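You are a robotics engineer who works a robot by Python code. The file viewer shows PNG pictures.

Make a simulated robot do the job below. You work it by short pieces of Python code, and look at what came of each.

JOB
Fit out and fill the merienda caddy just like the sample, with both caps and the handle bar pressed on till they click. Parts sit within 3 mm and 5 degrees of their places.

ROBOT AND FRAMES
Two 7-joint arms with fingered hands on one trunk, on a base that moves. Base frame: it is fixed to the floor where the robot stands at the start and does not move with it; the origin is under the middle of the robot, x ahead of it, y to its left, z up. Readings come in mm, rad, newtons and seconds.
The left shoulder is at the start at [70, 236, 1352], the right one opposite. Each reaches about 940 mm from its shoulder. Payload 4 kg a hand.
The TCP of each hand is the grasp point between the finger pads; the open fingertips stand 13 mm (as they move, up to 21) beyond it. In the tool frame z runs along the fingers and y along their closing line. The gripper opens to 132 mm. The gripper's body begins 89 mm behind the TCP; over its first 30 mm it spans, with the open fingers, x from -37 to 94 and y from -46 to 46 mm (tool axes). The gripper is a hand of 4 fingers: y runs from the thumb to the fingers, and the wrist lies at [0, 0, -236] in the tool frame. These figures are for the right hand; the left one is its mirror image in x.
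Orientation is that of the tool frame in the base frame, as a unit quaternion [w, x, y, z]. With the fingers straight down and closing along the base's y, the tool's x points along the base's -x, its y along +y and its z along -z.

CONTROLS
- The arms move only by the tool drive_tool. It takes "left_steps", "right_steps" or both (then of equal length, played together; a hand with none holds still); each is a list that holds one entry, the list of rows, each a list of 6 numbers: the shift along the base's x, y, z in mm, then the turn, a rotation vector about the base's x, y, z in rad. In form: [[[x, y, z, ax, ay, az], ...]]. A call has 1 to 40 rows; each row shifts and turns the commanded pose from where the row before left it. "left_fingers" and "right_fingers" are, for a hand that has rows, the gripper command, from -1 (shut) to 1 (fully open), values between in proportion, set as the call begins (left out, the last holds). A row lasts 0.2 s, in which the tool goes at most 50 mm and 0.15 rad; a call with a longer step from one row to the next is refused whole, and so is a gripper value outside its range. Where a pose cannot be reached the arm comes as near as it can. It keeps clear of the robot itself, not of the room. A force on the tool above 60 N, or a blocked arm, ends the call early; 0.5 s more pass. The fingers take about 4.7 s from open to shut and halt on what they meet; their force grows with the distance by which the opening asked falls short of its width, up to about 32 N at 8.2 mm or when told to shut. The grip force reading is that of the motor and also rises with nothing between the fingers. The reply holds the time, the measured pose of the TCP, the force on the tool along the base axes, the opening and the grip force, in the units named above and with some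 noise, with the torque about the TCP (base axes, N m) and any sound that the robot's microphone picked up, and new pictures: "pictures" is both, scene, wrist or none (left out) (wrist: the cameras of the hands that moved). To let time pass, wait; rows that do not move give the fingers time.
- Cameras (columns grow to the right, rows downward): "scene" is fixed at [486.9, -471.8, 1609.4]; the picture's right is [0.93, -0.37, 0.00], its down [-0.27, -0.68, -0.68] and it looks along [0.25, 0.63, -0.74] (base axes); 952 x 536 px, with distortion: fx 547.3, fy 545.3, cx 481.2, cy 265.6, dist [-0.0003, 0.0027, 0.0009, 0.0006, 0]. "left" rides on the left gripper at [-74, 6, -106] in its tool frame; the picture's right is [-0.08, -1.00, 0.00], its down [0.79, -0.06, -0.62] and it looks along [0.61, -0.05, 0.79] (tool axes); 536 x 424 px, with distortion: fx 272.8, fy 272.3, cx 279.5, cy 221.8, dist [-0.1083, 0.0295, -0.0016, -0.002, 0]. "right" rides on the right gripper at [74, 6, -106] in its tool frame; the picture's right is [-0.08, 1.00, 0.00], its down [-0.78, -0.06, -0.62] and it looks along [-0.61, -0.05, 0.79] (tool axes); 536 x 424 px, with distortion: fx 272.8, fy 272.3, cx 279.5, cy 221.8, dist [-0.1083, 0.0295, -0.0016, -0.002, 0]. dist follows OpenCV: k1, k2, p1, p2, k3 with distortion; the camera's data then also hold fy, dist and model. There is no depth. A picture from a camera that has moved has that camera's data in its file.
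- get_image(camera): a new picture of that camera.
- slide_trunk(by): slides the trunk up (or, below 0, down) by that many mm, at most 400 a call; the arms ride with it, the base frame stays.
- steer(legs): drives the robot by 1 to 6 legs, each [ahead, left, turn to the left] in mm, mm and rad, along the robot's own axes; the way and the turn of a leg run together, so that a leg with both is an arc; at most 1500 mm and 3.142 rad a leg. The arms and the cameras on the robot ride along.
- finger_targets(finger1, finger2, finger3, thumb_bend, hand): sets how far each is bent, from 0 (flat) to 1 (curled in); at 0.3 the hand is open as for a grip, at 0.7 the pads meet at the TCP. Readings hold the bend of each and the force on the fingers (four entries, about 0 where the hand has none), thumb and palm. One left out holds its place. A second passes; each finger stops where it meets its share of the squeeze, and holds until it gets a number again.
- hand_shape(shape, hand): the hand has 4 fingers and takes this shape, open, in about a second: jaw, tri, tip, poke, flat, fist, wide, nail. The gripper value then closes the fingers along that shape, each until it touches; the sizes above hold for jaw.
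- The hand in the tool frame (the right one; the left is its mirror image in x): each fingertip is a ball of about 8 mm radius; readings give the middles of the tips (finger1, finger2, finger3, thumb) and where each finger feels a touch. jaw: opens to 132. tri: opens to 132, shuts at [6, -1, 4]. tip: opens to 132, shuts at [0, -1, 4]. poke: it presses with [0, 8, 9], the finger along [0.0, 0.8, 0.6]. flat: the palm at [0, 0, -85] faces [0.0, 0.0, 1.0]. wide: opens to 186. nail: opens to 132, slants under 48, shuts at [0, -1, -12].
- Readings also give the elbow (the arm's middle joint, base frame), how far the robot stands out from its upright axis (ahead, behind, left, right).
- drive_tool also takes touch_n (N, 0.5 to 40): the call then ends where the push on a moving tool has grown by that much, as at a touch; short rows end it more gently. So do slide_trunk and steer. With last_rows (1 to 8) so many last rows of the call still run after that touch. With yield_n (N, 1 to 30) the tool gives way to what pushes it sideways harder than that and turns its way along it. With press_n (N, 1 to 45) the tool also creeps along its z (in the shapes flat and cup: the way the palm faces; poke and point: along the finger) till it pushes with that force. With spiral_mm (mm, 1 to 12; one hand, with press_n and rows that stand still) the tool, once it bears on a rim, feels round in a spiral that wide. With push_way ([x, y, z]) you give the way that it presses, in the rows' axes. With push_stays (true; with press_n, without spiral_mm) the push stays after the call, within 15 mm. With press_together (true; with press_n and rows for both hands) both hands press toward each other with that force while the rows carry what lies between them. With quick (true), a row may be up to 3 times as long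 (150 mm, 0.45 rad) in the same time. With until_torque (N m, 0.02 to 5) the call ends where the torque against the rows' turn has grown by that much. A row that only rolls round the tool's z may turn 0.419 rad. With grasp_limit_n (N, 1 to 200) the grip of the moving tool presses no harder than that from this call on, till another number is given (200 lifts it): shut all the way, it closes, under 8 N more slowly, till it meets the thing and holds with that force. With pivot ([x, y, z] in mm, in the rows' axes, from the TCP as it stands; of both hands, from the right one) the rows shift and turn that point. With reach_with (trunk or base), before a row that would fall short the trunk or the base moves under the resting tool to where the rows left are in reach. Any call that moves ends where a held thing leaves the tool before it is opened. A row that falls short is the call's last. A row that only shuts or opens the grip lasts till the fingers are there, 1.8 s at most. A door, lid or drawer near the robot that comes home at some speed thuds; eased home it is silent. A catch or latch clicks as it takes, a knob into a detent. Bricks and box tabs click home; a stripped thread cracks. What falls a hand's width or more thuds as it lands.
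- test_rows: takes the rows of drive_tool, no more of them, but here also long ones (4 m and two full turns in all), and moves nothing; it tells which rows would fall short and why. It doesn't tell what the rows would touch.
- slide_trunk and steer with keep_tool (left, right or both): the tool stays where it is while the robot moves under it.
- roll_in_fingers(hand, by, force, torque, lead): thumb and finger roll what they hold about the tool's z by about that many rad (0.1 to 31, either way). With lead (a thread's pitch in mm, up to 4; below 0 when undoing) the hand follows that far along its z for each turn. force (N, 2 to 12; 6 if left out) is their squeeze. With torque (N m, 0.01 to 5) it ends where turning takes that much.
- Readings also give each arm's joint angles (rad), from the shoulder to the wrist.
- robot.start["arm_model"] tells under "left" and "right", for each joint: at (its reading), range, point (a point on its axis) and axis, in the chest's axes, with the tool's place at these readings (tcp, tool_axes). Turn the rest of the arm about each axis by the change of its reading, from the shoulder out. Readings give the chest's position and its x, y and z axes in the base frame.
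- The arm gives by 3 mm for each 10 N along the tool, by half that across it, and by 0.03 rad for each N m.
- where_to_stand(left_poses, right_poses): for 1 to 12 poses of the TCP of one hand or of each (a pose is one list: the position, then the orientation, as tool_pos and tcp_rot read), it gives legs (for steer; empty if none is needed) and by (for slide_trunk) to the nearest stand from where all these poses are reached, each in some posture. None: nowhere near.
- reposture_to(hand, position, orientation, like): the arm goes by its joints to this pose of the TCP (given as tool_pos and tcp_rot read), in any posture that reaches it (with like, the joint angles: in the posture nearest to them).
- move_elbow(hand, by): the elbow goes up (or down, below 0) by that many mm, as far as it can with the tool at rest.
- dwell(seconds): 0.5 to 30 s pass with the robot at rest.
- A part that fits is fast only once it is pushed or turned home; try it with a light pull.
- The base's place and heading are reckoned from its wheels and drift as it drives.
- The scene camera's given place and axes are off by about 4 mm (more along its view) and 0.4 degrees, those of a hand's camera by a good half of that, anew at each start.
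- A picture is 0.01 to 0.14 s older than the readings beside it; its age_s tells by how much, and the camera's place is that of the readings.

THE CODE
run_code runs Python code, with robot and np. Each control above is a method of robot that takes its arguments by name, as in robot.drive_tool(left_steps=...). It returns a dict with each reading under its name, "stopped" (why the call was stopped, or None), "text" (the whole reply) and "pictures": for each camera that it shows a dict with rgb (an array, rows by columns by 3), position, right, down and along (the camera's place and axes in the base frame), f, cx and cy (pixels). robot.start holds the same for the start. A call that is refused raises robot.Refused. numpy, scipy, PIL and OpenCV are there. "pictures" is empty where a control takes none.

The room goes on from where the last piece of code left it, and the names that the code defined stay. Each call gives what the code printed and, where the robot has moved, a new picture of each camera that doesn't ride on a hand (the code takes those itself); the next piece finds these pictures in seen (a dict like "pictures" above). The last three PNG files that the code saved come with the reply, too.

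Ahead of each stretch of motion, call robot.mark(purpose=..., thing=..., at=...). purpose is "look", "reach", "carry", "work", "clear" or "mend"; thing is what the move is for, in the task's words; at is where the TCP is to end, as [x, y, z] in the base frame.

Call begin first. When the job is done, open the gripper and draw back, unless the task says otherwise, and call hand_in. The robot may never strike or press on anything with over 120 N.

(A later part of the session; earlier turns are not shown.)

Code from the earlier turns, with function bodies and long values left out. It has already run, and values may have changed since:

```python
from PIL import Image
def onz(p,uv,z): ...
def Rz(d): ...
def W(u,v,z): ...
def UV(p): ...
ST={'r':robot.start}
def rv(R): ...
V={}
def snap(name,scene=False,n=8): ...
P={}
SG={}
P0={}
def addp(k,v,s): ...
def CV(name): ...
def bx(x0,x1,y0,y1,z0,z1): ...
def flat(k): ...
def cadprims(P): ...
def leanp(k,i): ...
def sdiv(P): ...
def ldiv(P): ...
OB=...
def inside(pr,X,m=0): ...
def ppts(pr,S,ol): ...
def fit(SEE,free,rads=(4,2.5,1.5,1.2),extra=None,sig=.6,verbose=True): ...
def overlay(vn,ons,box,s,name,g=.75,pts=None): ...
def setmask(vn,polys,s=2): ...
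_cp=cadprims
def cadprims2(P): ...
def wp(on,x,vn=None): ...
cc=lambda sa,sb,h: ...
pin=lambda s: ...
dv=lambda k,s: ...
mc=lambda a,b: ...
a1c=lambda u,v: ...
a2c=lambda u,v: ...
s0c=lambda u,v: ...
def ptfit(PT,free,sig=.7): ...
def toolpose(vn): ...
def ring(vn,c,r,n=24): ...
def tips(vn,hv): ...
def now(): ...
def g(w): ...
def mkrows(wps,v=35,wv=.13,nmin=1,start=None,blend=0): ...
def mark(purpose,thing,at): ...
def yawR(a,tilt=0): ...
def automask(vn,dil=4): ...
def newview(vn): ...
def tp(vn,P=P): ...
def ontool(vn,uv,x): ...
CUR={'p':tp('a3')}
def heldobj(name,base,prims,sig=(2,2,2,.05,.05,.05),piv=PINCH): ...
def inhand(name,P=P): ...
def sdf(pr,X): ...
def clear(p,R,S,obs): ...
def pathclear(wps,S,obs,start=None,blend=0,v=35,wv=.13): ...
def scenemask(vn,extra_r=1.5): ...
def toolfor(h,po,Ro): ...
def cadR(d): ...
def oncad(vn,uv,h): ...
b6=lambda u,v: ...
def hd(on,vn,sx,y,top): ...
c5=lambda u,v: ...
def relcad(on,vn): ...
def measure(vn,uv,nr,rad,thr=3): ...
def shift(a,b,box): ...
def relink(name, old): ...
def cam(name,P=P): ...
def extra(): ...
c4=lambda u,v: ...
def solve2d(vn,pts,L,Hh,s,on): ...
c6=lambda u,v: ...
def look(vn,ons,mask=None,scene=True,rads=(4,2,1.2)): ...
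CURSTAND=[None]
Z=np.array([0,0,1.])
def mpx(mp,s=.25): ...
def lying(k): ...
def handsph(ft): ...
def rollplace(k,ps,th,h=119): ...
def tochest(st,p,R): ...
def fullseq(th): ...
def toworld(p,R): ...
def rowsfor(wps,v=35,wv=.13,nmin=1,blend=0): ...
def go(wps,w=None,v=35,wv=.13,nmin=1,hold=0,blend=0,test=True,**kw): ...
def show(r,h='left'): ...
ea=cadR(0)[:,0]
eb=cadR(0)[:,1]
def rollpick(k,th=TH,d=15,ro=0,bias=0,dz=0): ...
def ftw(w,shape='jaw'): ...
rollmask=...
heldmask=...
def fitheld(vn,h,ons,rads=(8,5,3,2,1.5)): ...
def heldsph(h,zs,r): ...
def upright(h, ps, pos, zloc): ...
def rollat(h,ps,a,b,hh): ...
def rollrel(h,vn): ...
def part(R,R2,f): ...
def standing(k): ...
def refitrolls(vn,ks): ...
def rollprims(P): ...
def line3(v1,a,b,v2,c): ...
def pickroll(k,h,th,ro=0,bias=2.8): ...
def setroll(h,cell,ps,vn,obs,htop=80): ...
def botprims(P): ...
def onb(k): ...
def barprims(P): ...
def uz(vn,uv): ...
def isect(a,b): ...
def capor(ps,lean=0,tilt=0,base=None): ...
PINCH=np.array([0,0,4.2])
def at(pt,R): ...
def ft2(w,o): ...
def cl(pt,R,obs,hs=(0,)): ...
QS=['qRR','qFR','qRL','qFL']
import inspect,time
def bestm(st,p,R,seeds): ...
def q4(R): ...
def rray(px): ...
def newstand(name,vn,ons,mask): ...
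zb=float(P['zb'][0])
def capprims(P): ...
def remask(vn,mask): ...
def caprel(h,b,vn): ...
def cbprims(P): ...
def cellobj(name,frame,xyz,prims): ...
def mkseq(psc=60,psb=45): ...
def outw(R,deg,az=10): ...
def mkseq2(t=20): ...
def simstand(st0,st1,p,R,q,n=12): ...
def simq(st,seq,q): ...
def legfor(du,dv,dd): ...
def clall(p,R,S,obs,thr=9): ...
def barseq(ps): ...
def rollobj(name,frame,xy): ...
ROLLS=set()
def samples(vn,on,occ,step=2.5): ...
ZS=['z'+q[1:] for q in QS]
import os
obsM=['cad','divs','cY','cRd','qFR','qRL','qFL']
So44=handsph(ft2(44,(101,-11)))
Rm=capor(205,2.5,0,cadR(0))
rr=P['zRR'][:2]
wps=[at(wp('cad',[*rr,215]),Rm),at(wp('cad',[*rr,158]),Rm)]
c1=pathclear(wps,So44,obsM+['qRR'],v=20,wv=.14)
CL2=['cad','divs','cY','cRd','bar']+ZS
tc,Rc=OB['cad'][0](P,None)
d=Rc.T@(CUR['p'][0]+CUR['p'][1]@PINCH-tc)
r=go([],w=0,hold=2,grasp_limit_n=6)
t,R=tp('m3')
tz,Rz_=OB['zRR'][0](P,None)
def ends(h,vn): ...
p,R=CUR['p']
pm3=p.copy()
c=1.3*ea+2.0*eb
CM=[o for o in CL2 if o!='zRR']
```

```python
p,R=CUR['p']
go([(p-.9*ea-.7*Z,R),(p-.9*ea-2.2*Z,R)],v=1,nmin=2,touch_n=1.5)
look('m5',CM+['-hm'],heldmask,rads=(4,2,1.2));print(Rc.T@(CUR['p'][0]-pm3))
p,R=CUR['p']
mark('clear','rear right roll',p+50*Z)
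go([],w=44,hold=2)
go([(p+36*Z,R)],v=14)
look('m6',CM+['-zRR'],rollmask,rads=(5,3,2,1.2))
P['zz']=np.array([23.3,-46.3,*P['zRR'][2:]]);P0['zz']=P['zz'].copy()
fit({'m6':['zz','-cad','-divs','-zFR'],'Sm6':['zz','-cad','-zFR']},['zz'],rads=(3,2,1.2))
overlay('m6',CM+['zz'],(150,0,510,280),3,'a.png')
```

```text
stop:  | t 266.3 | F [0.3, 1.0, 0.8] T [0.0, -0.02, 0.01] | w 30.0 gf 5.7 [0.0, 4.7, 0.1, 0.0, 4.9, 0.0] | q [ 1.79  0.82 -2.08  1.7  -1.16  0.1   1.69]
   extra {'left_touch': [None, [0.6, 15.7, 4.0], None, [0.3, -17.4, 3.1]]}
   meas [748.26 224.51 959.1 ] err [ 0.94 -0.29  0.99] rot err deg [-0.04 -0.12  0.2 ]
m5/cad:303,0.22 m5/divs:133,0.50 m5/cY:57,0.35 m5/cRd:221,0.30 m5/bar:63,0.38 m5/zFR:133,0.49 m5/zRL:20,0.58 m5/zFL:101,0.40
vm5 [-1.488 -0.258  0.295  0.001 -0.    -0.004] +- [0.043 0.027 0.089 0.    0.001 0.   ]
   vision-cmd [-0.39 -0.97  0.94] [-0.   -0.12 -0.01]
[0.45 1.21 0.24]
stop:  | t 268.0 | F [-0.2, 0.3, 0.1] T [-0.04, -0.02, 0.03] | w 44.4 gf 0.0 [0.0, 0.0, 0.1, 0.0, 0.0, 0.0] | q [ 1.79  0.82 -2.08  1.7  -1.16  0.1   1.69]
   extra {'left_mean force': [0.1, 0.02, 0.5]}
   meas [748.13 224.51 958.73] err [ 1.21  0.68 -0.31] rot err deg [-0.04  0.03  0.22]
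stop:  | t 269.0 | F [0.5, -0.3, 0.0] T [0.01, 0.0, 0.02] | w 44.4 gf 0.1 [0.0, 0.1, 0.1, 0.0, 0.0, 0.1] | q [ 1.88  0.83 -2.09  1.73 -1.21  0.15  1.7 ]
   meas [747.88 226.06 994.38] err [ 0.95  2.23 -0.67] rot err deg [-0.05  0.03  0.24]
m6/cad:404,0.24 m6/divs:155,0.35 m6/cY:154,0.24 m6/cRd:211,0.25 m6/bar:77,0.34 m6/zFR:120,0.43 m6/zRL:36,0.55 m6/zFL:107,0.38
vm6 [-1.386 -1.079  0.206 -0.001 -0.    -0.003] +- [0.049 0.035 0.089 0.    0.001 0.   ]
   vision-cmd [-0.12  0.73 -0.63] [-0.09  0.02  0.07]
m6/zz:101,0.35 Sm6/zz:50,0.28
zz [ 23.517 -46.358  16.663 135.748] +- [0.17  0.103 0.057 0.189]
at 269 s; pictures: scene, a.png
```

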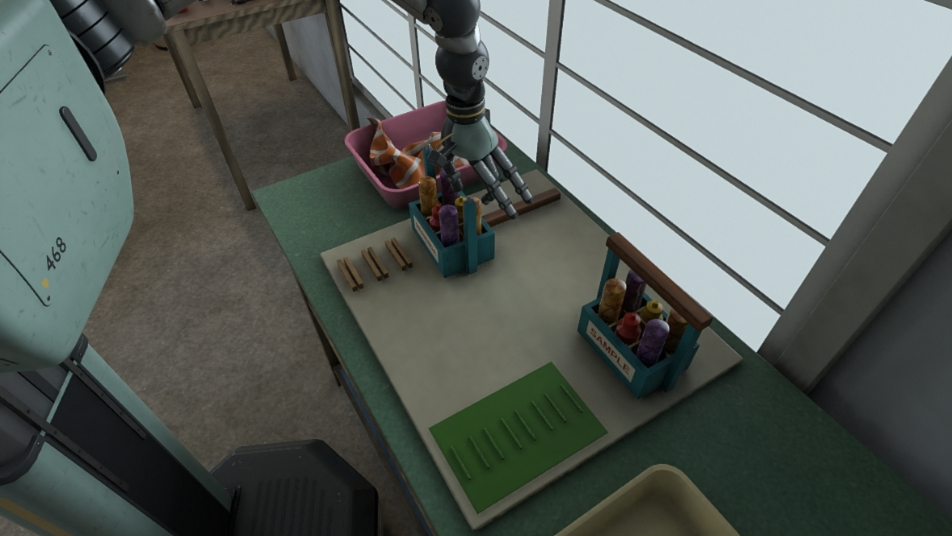

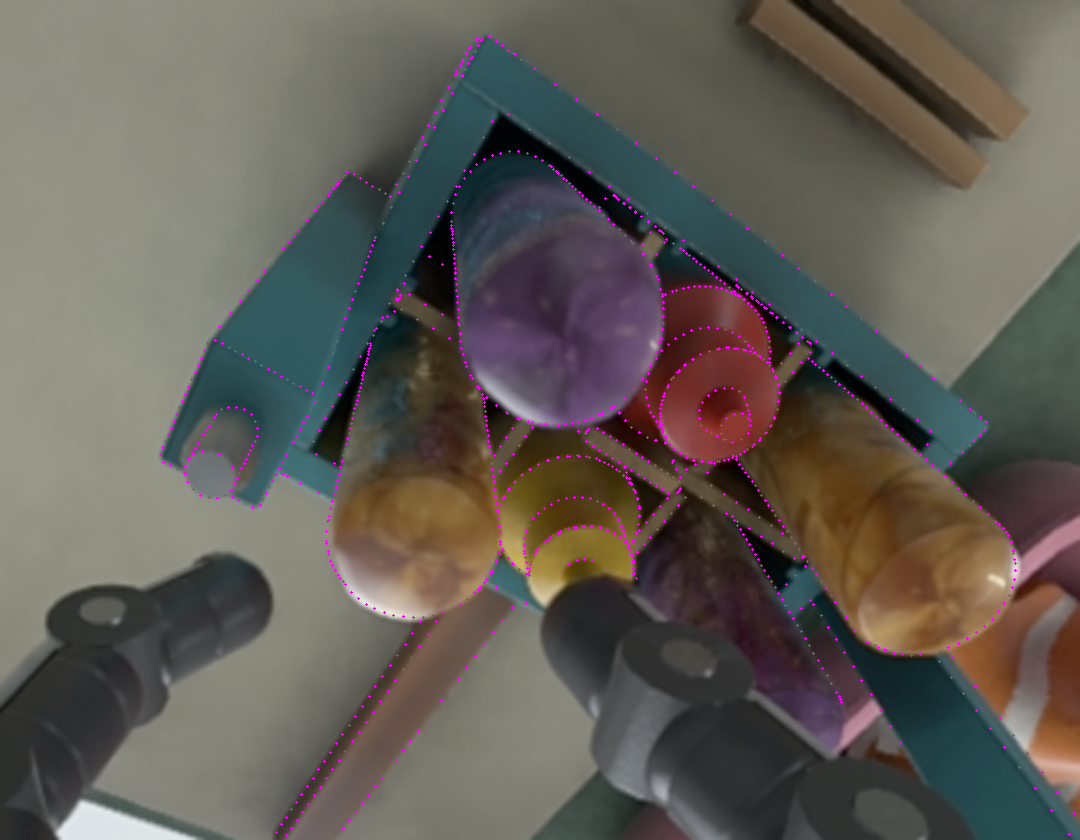

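```python
P['zRR'][:2]=[23.2,-46.35];P['qRR'][:2]=P['zRR'][:2]
print(P['bard'],SG['bard'],SG['bar'])
oc=['-cad']+['-'+z for z in ZS]
fit({vn:['bar']+oc for vn in ['h1v','h0','y10','y12','y13','r13','r15','r17','m1','m6','m2','Sr17','Sh0']},['bar','bard'],rads=(3,2,1.2))
addp('sb',[0,0,174,0,10.6,97.4,16.5],[2,3,2,.01,1,2,2])
OB['sbar']=(lambda P,vn:(OB['smp'][0](P,vn)[0]+OB['smp'][0](P,vn)[1]@P['sb'][:3],OB['smp'][0](P,vn)[1]),lambda P:[bx(-P['sb'][4],P['sb'][4],-P['sb'][5],P['sb'][5],0,P['sb'][6])])
fit({vn:['sbar','-smp'] for vn in ['h1v','r17','Sr17','Sh0']},['sb'],rads=(4,3,2,1.2))
ims=[]
for vn,box,o in [('r17',(456,320,536,410),['sbar']),('y13',(340,80,420,170),['bar']+oc),('m6',(225,230,305,320),['bar']+oc),('h1v',(130,105,190,172),['bar']+oc),('r12',(0,0,100,112),['bar']+oc),('Sh0',(675,295,720,345),['sbar'])]:
    overlay(vn,o,box,480/(box[2]-box[0]),'t.png',g=.6);ims.append(np.array(Image.open('t.png').resize((480,540))))
os.remove('t.png');Image.fromarray(np.vstack([np.hstack(ims[:3]),np.hstack(ims[3:])])).save('a.png')
```

```text
[97.33 10.56 16.54] [4. 1. 3.] [5.   5.   0.03]
h1v/bar:82,0.15 h0/bar:100,0.34 y10/bar:123,0.32 y12/bar:94,0.43 y13/bar:87,0.60 r13/bar:59,0.34 r15/bar:49,0.50 r17/bar:64,0.31 m1/bar:76,0.39 m6/bar:76,0.38 m2/bar:58,0.36 Sr17/bar:92,0.57 Sh0/bar:92,0.58
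bar [887.565 307.839   0.139] +- [0.146 0.052 0.001]
bard [96.282 11.051 16.036] +- [0.135 0.045 0.142]
h1v/sbar:124,0.24 r17/sbar:60,0.30 Sr17/sbar:112,0.16 Sh0/sbar:112,0.19
sb [ -0.381   0.161 173.671   0.     10.208  95.927  19.482] +- [0.187 0.171 0.219 0.01  0.092 0.188 0.188]
at 269 s; pictures: a.png
```

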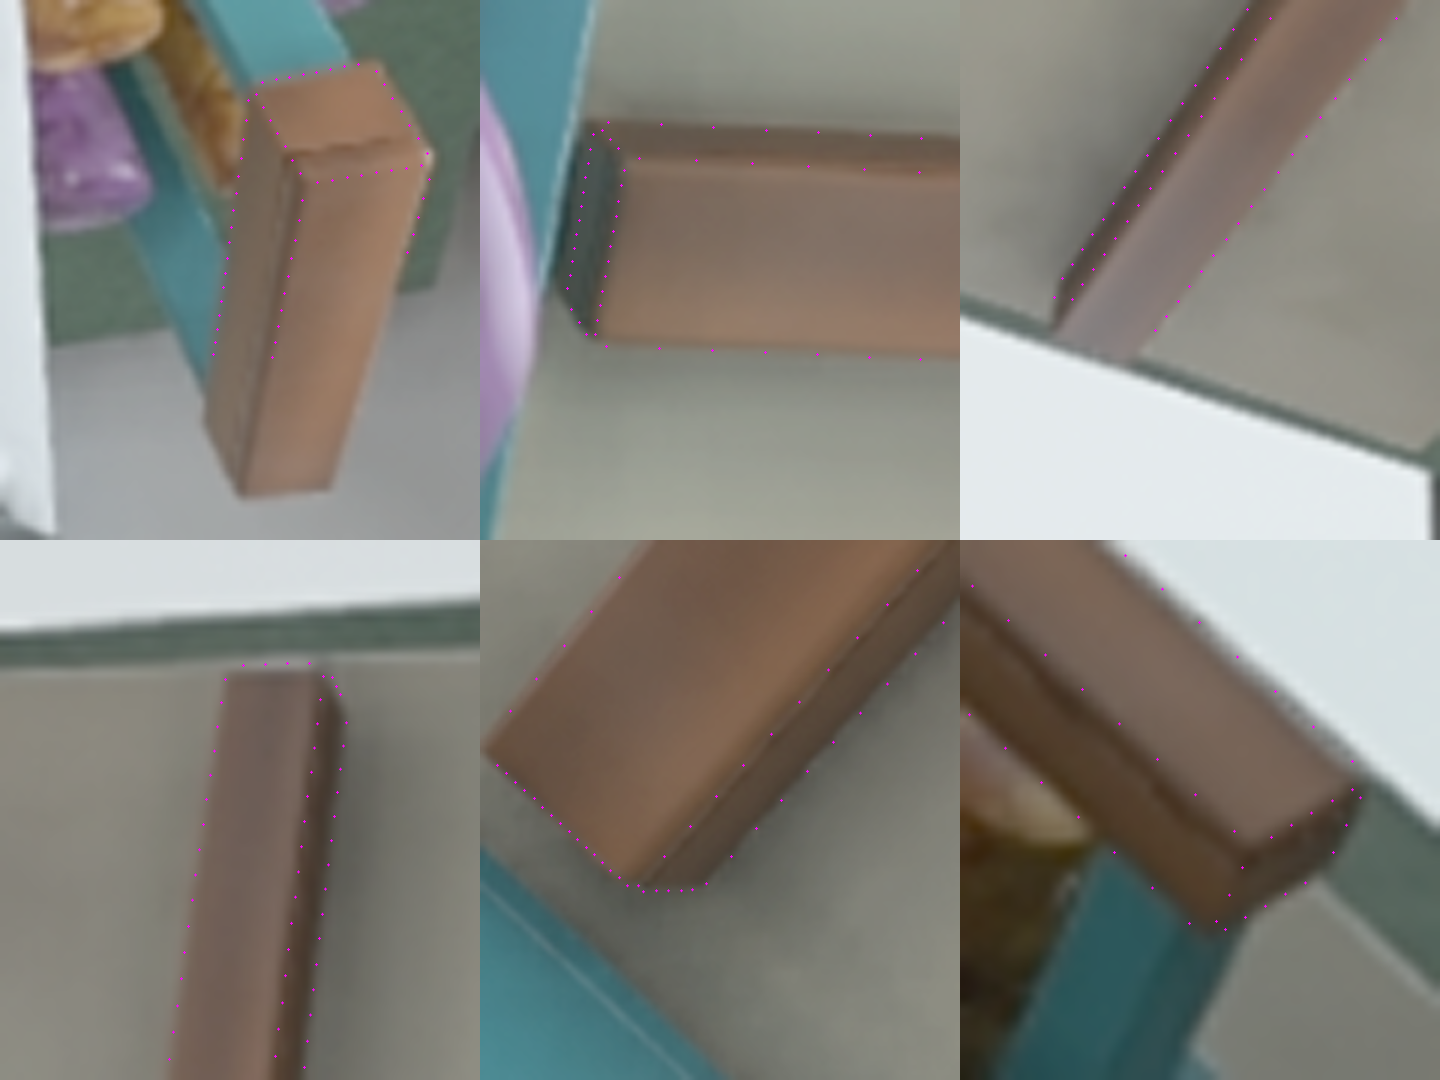

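```python
addp('bard2',[96,10.3,15,19.7],[2,.7,1.5,1.5])
def barprims(P): l,w,h,H=P['bard2'];return [bx(-l,l,-w,w,0,H)]
OB['bar']=(OB['bar'][0],barprims)
BV=['h1v','h0','y10','y12','y13','r13','r15','r17','m1','m6','m2','Sr17','Sh0','r12']
fit({vn:['bar']+oc for vn in BV},['bar'],rads=(3,2,1.2))
fit({vn:['bar']+oc for vn in BV},['bar','bard2'],rads=(1.5,1.2))
ims=[]
for vn,box,o in [('r15',(405,20,475,99),[]),('y13',(340,80,420,170),['bar']+oc),('Sh0',(520,180,570,236),[]),('h1v',(130,105,190,172),['bar']+oc),('r12',(0,0,100,112),[]),('r12',(0,0,100,112),['bar']+oc)]:
    overlay(vn,o,box,480/(box[2]-box[0]),'t.png',g=.6);ims.append(np.array(Image.open('t.png').resize((480,540))))
os.remove('t.png');Image.fromarray(np.vstack([np.hstack(ims[:3]),np.hstack(ims[3:])])).save('a.png')
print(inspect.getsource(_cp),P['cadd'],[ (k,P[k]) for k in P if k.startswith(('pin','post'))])
```

```text
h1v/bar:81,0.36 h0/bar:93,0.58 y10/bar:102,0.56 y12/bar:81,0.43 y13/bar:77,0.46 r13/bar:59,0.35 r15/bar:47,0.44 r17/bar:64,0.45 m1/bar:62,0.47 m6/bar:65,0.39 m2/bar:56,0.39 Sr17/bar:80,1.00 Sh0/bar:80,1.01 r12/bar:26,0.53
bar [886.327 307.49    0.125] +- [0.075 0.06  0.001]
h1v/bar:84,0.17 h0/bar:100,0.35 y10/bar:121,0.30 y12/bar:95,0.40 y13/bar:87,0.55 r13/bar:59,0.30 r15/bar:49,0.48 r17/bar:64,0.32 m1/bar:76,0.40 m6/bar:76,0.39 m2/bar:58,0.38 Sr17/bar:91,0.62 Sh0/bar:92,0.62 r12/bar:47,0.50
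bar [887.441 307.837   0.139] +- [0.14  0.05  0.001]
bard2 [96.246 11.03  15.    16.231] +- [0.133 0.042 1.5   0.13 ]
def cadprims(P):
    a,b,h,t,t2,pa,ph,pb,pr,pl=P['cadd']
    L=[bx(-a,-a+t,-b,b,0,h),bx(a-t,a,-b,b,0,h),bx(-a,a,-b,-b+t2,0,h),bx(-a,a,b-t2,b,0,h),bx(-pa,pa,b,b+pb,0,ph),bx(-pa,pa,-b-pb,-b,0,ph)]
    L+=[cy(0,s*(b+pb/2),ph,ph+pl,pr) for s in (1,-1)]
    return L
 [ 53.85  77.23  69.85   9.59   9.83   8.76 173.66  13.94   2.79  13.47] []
at 269 s; pictures: a.png
```

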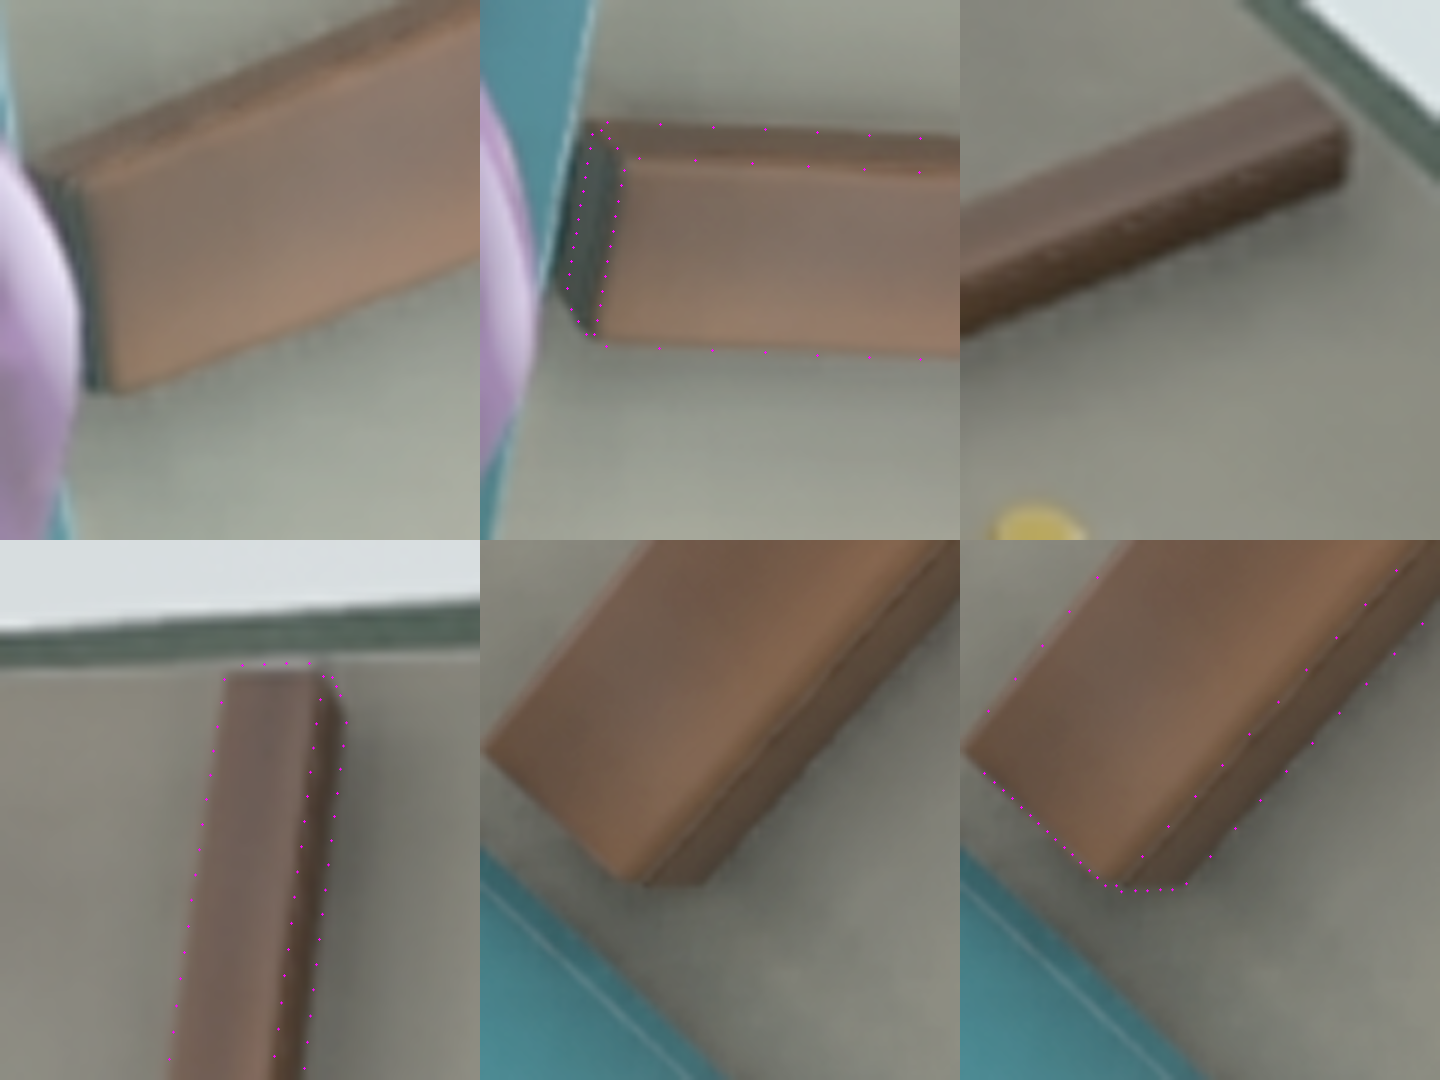

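```python
Rbar=lambda lean=2.0: capor(180,lean,0,Rz(np.degrees(P['bar'][2])))
p,R=CUR['p']
wps=[(p+55*ea+8*Z,part(R,Rbar(),.3)),at([*P['bar'][:2],zb+120],Rbar()),at([*P['bar'][:2],zb+95],Rbar())]
obsB=['cad','cY','cRd','tub','win','smp','smpin']+QS
c1=pathclear(wps,So44,obsB,blend=1,v=28);c2=clear(*wps[-1],handsph(ftw(132)),obsB);print(c1,c2);assert min(c1[0],c2[0])>10
mark('reach','handle bar',at([*P['bar'][:2],zb+10.5],Rbar())[0])
go(wps,blend=1,v=28)
r=show(robot.hand_shape(shape='jaw',hand='left'))
snap('n1',True);newview('n1');V['n1']['stand']=CURSTAND[0]
overlay('n1',['bar','mat','cad','smp','-smpin'],(0,0,536,424),2,'a.png')
```

```text
(19.3, 'thumb', 'qRR', 1, 0) (36.2, 'thumb', 'tub', 0)
stop:  | t 271.2 | F [-0.3, -0.5, 0.3] T [-0.02, 0.02, 0.04] | w 44.4 gf 0.1 [0.0, 0.1, 0.0, 0.0, 0.1, 0.0] | q [ 1.65  0.6  -2.18  0.88 -1.12  0.43  0.77]
   meas [888.86 309.06 931.26] err [1.44 1.08 0.63] rot err deg [-0.02 -0.31 -0.02]
stop:  | t 272.1 | F [-0.1, -0.4, -0.3] T [-0.02, 0.03, 0.01] | w 131.3 gf 0.1 [0.0, 0.0, 0.0, 0.0, 0.1, 0.0] | q [ 1.65  0.6  -2.18  0.88 -1.12  0.42  0.77]
at 272 s; pictures: scene, a.png
```

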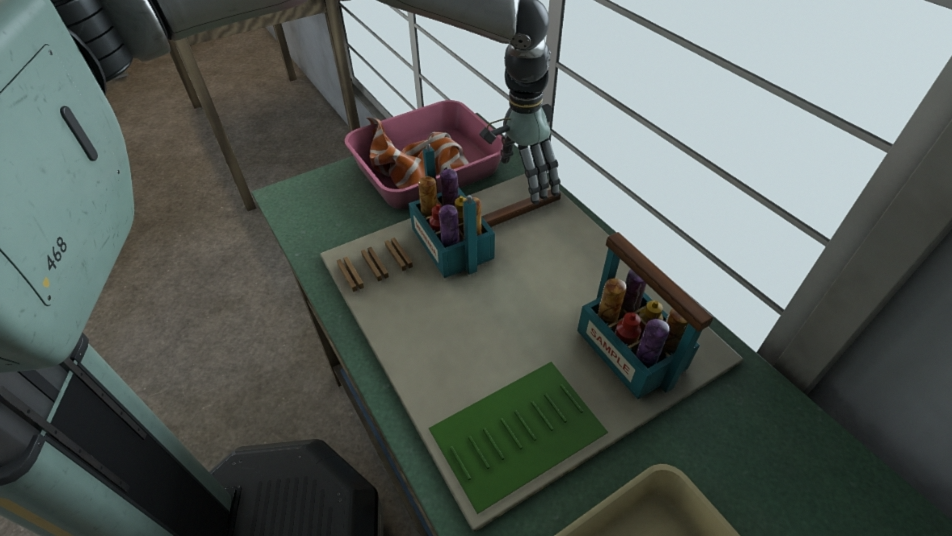

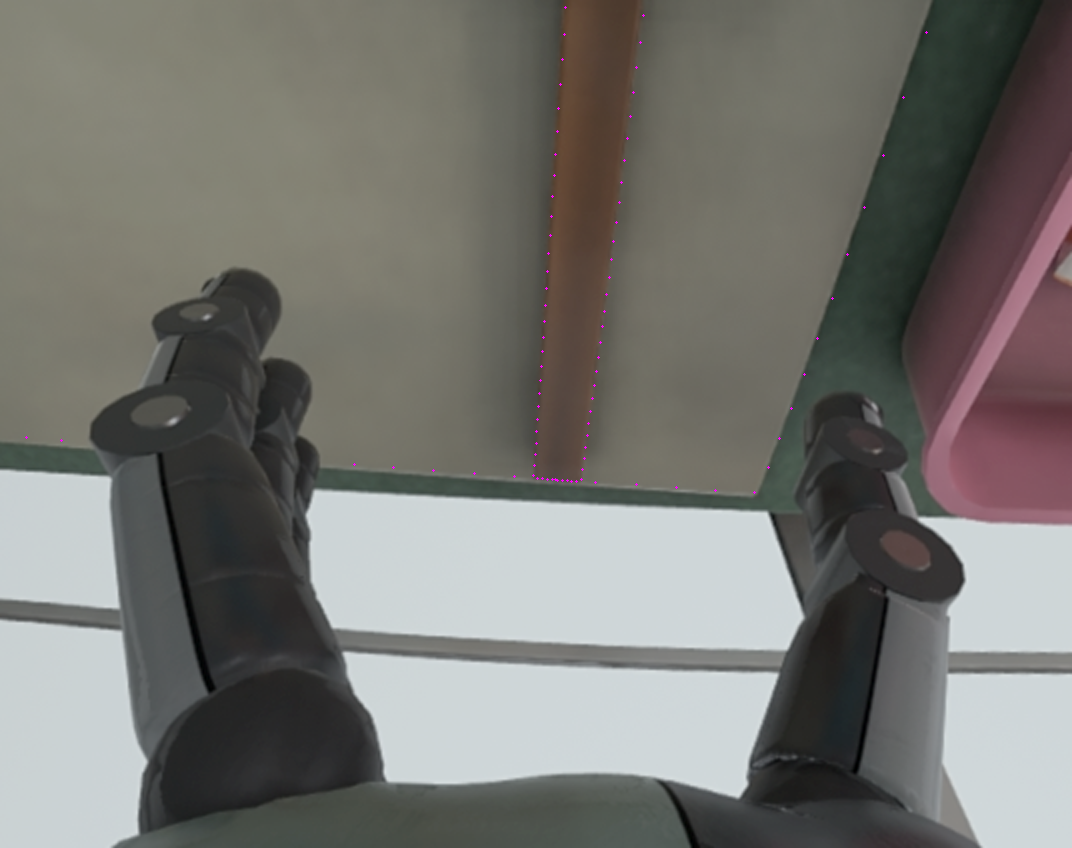

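```python
P['bard2']=np.array([96.,10.6,15,18.5]);P0['bard2']=P['bard2'].copy()
openmask=[[(80,420),(200,255),(290,265),(330,440),(400,800),(125,800)],[(800,385),(890,385),(975,560),(945,800),(735,800),(790,500)]]
remask('n1',openmask);fit({'n1':['bar','mat']},['vn1'],rads=(3,2,1.2));CUR['p']=tp('n1')
go([at([*P['bar'][:2],zb+22],Rbar())],w=36,nmin=13)
snap('n2',True);newview('n2');V['n2']['stand']=CURSTAND[0];scenemask('n2')
overlay('n2',['bar','mat'],(0,0,536,424),2,'a.png');print(ST['r']['left_fingertips'])
```

```text
n1/bar:65,0.32 n1/mat:42,0.59
vn1 [-0.764 -0.104 -0.133  0.     0.001 -0.   ] +- [0.667 0.255 0.71  0.002 0.002 0.002]
stop:  | t 275.6 | F [1.3, -0.1, 0.2] T [0.01, 0.01, -0.02] | w 37.4 gf 0.0 [0.1, 0.1, 0.1, 0.1, 0.0, 0.0] | q [ 1.48  0.53 -2.18  0.72 -1.01  0.44  0.76]
   meas [887.61 309.34 857.37] err [ 0.19  1.36 -0.27] rot err deg [ 0.11 -0.14  0.01]
[[-22.4, 25.8, 5.1], [-0.7, 26.0, 5.0], [22.7, 26.0, 5.2], [0.5, -27.7, 2.5]]
at 276 s; pictures: scene, a.png
```

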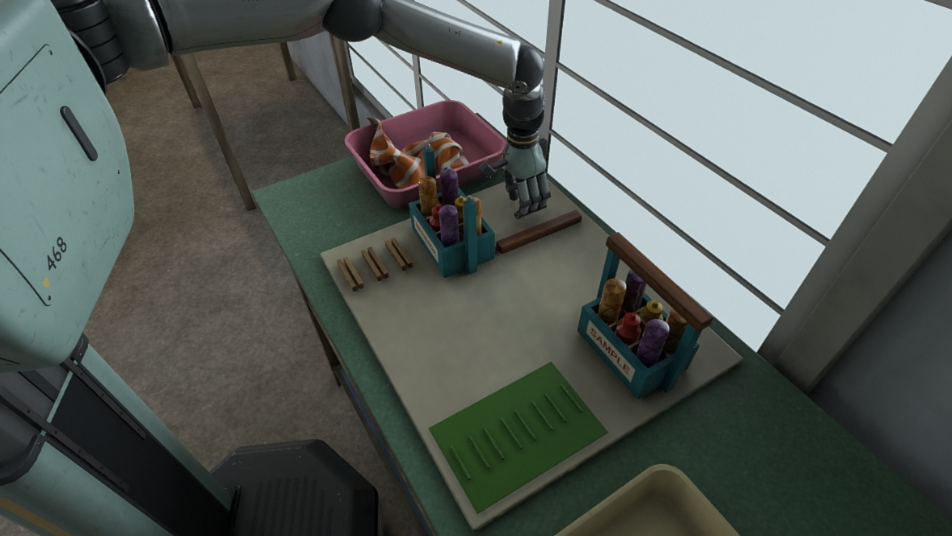

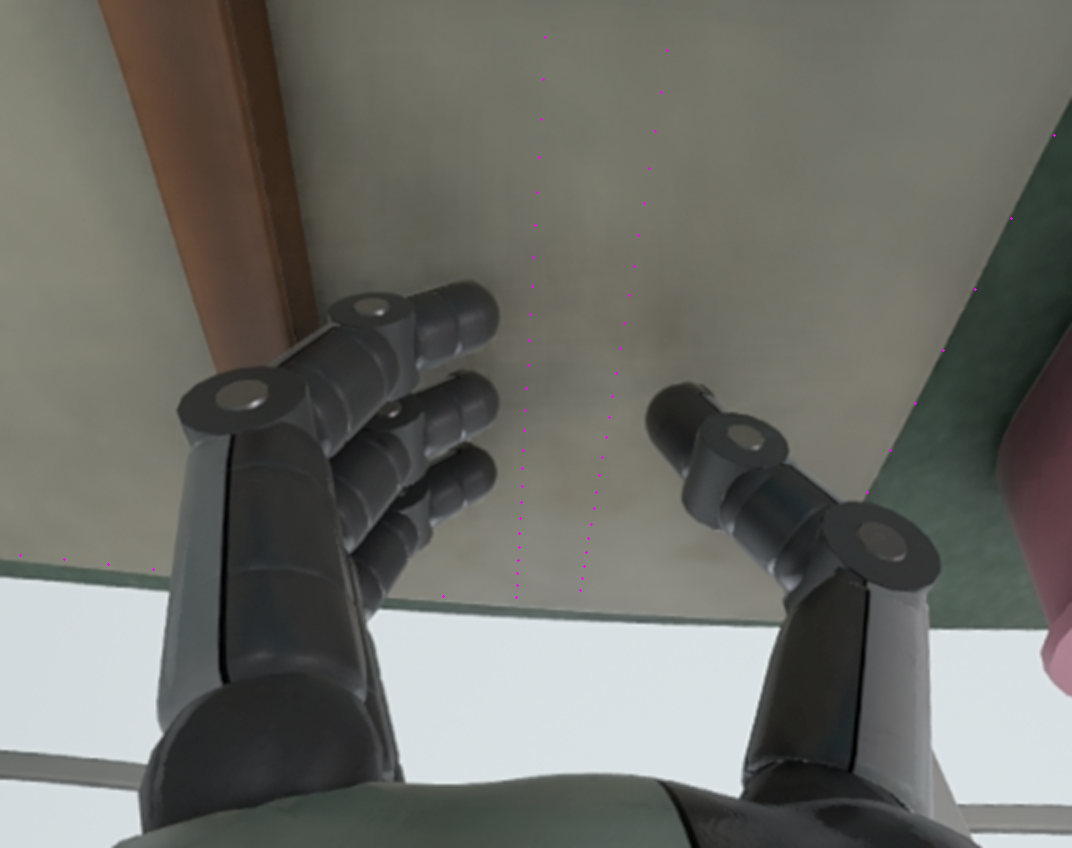

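```python
print([l for l in ST['r']['text'].split('\n') if not l.startswith(('right_','left_','chest'))])
jawmask=[[(170,400),(215,358),(275,355),(325,290),(480,272),(508,310),(508,490),(380,620),(410,800),(150,800)],[(638,410),(690,375),(790,430),(948,550),(938,800),(738,800),(775,600),(675,510)]]
snap('n2b',True);newview('n2b');V['n2b']['stand']=CURSTAND[0];scenemask('n2b')
print('still?',np.abs(V['Sn2b']['rgb'].astype(float)-V['Sn2']['rgb']).max())
remask('n2',jawmask);remask('n2b',jawmask)
P['vn2b']=P['vn1'].copy()
e1=onz(CV('Sn2b'),(498,243),zb+19);e2=onz(CV('Sn2b'),(579,213),zb+19);print(UV(e1),UV(e2),np.linalg.norm(e2-e1))
bar_old=P['bar'].copy()
addp('bar',[*((e1+e2)/2)[:2],np.arctan2(*(e2-e1)[1::-1])],[5,5,.05])
fit({'Sn2b':['bar','-cad']},['bar'],rads=(4,3,2,1.2))
fit({'Sn2b':['bar','-cad'],'n2b':['bar','mat']},['bar','vn2b'],rads=(4,3,2,1.2))
print(UV([*P['bar'][:2],0]),np.degrees(P['bar'][2]),P['bar']-bar_old)
d=np.abs(V['Sn2b']['rgb'].astype(float)-V['Sn1']['rgb']).max(2);Image.fromarray(np.clip(d*4,0,255).astype(np.uint8)).save('c.png')
overlay('n2b',['bar'],(30,0,200,200),5,'a.png');overlay('Sn2b',['bar','cad','cY','cRd']+ZS,(400,140,600,280),6,'b.png')
```

```text
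['clock: 275.6', "left joints allow a turn about the tool's z of: [4.014, -2.967]", 'trunk travel left (down, up): [-808.0, 132.0]', 'robot x, y, heading: [144.8, 89.2, -0.272]', 'stands out: [712.0, 288.0, 482.0, 653.0]']
still? 2.0
[822.01  83.04 850.44] [1010.21   69.17  850.44] 188.70968197379437
Sn2b/bar:107,0.11
bar [892.25  225.241   0.125] +- [0.453 0.198 0.003]
Sn2b/bar:107,0.11 n2b/mat:12,0.27
bar [892.207 225.231   0.125] +- [0.457 0.199 0.003]
vn2b [-0.042  0.25   0.201  0.     0.    -0.   ] +- [0.993 0.685 0.809 0.002 0.002 0.002]
[917.01  76.49   0.  ] 7.158427678100113 [  4.77 -82.61  -0.01]
at 276 s; pictures: c.png, a.png, b.png
```

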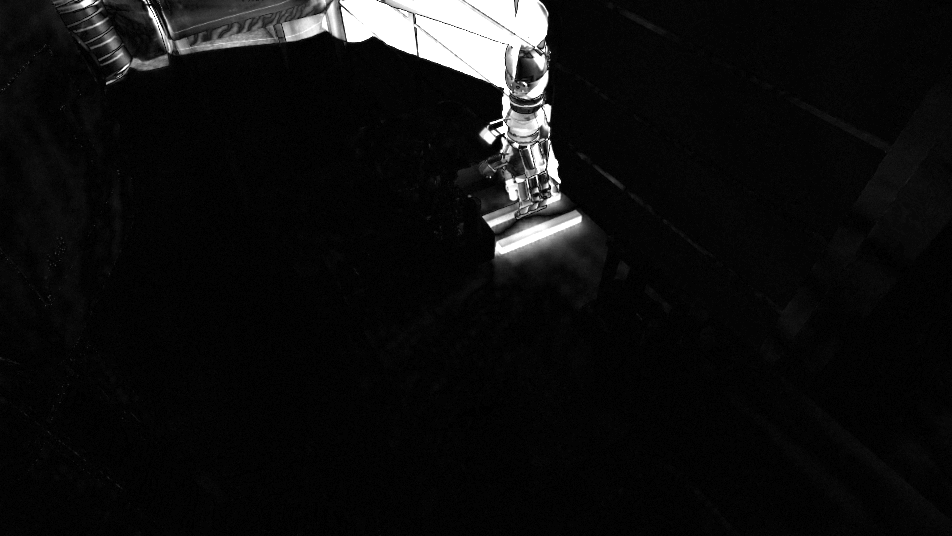

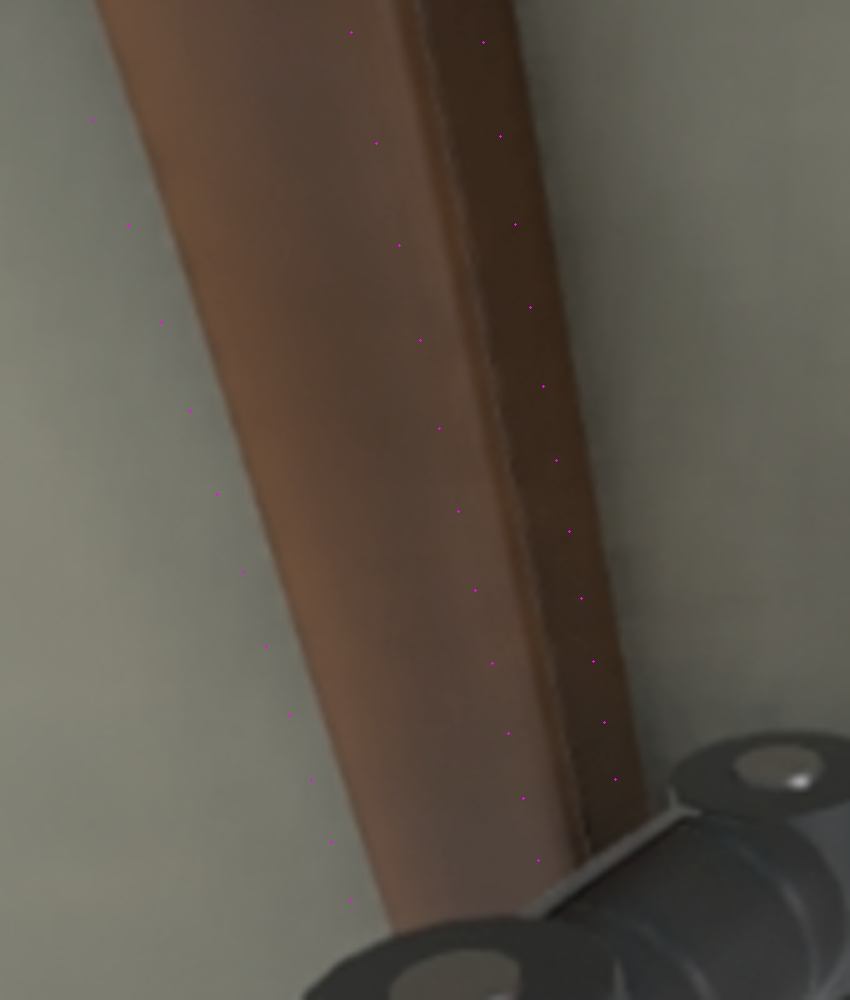

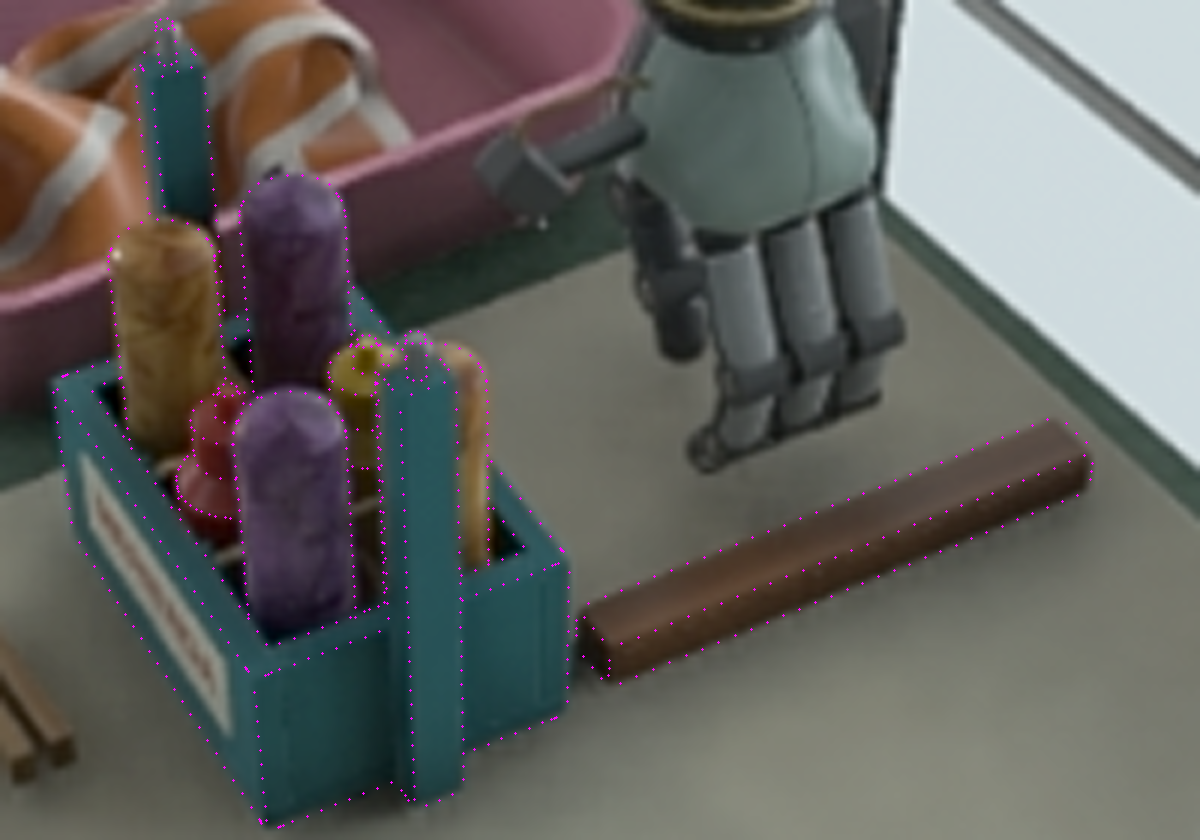

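```python
fit({'Sn2b':['bar','-cad'],'n2b':['bar','mat']},['bar','vn2b'],rads=(12,8,5,3,2,1.2))
wps=[(CUR['p'][0]+26*Z+W(0,-12,0),Rbar()),at([*P['bar'][:2],zb+52]+W(0,12,0),Rbar()),at([*P['bar'][:2],zb+35],Rbar())]
Sj=handsph(ST['r']['left_fingertips'])
c1=pathclear(wps,Sj,obsB+['bar'],blend=1,v=18);print(c1,clear(*at([*P['bar'][:2],zb+10],Rbar()),Sj,obsB));assert c1[0]>8
mark('mend','handle bar',at([*P['bar'][:2],zb+10.5],Rbar())[0])
go(wps,blend=1,v=18)
snap('n3',True);newview('n3');V['n3']['stand']=CURSTAND[0];scenemask('n3');remask('n3',jawmask)
overlay('n3',['bar','mat'],(0,0,536,424),2,'a.png')
```

```text
Sn2b/bar:107,0.12 n2b/bar:30,0.23 n2b/mat:2,0.68
bar [892.276 225.349   0.125] +- [0.449 0.197 0.003]
vn2b [ 0.322 -2.546  0.567 -0.    -0.     0.   ] +- [0.993 0.431 0.518 0.002 0.002 0.002]
(14.4, 'f1', 'bar', 0, 6) (32.8, 'cam', 'qRR', 0)
stop:  | t 277.6 | F [0.0, -0.6, -0.4] T [-0.01, 0.01, 0.06] | w 37.4 gf 0.1 [0.0, 0.0, 0.0, 0.0, 0.1, 0.1] | q [ 1.48  0.37 -2.15  0.65 -1.07  0.44  0.81]
   meas [892.36 225.38 870.24] err [ 0.1  -0.11 -0.39] rot err deg [ 0.05 -0.19  0.06]
at 278 s; pictures: scene, a.png
```

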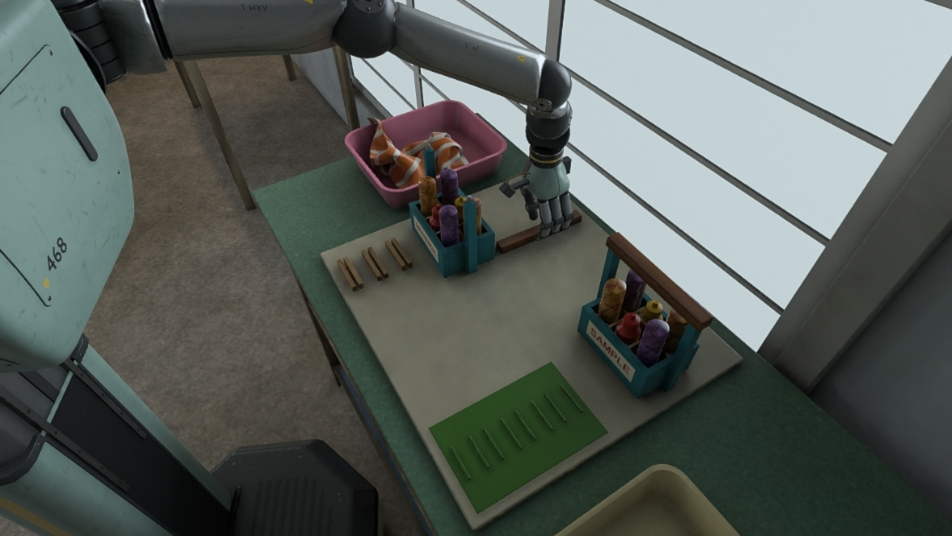

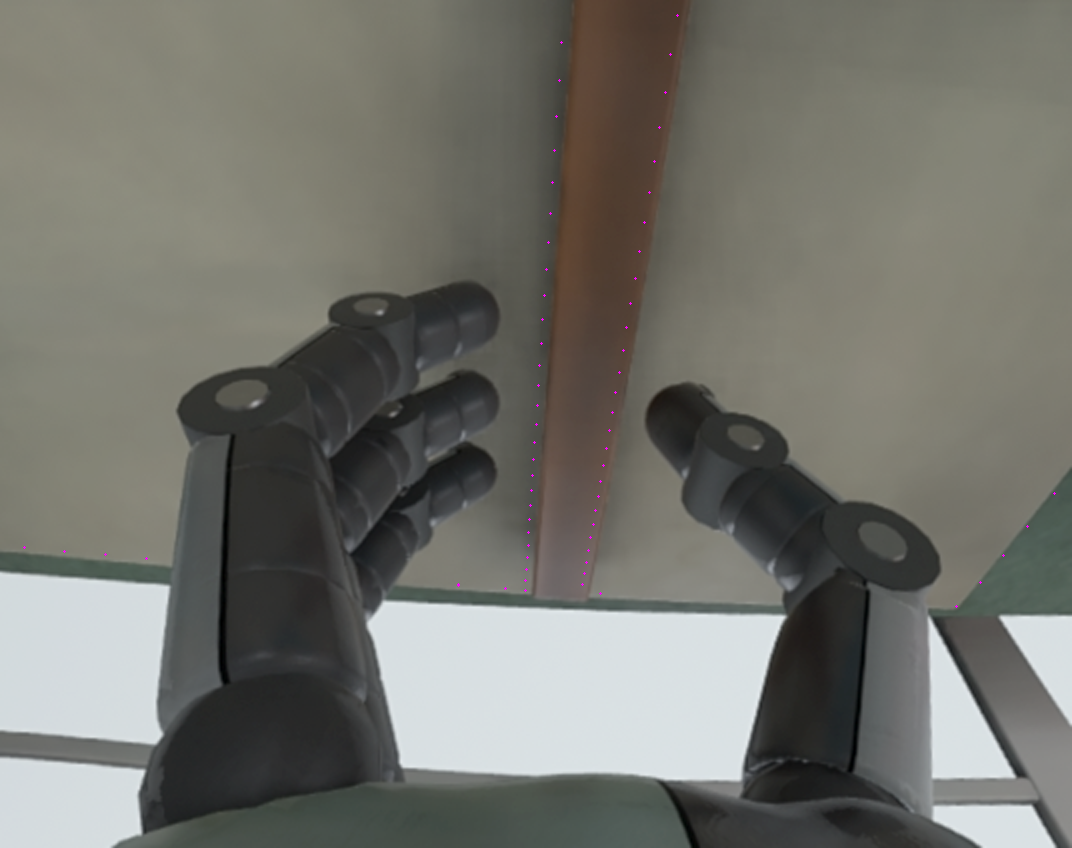

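```python
SG['vn3'][:3]=[2,3,1]
fit({'n3':['bar']},['vn3'],rads=(8,5,3,2,1.2));CUR['p']=tp('n3')
def barrel(vn): t,R=tp(vn);tb,Rb=OB['bar'][0](P,None);print('bar in tool',R.T@(tb-t),np.degrees(rv(R.T@Rb@np.diag([1,-1,-1.]))))
barrel('n3')
go([at([*P['bar'][:2],zb+28],Rbar()),at([*P['bar'][:2],zb+9],Rbar())],v=3.5,touch_n=2)
def look2(vn,ons,mask,sg=(2,3,1),rads=(8,5,3,2,1.2),init=None):
    snap(vn,True);newview(vn);V[vn]['stand']=CURSTAND[0];remask(vn,mask);SG['v'+vn][:3]=sg
    if init:P['v'+vn][:3]=P['v'+init][:3];P0['v'+vn]=P['v'+vn].copy()
    fit({vn:ons},['v'+vn],rads=rads);print('   vision-cmd',tp(vn)[0]-CUR['p'][0]);CUR['p']=tp(vn);scenemask(vn)
look2('n4',['bar'],jawmask,sg=(1,1,1),init='n3');barrel('n4')
overlay('n4',['bar','mat'],(0,0,536,424),2,'a.png')
```

```text
n3/bar:51,0.57
vn3 [ 0.141 -2.57  -0.218 -0.     0.    -0.   ] +- [1.993 0.291 0.841 0.002 0.002 0.002]
bar in tool [-0.02 -5.01 38.73] [ 1.97 -0.19  0.05]
stop: stopped in row 8 (left hand): the force on the tool changed by as much as was asked; the commanded pose now lies on the row's line, as far along as the tool got | t 279.9 | F [-0.5, -0.1, -0.4] T [-0.04, -0.02, 0.01] | w 37.4 gf 0.0 [0.1, 0.0, 0.0, 0.0, 0.2, 0.1] | q [ 1.43  0.35 -2.17  0.58 -1.03  0.46  0.8 ]
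   meas [892.17 229.94 847.3 ] err [-0.09  4.45  2.67] rot err deg [ 0.19 -0.17  0.08]
n4/bar:53,0.53
vn4 [ 0.257 -3.528  0.321 -0.     0.    -0.002] +- [0.992 0.186 0.811 0.002 0.002 0.002]
   vision-cmd [ 1.07 -3.92  1.07]
bar in tool [-1.1   0.01 16.94] [ 1.83 -0.19 -0.05]
at 280 s; pictures: scene, a.png
```

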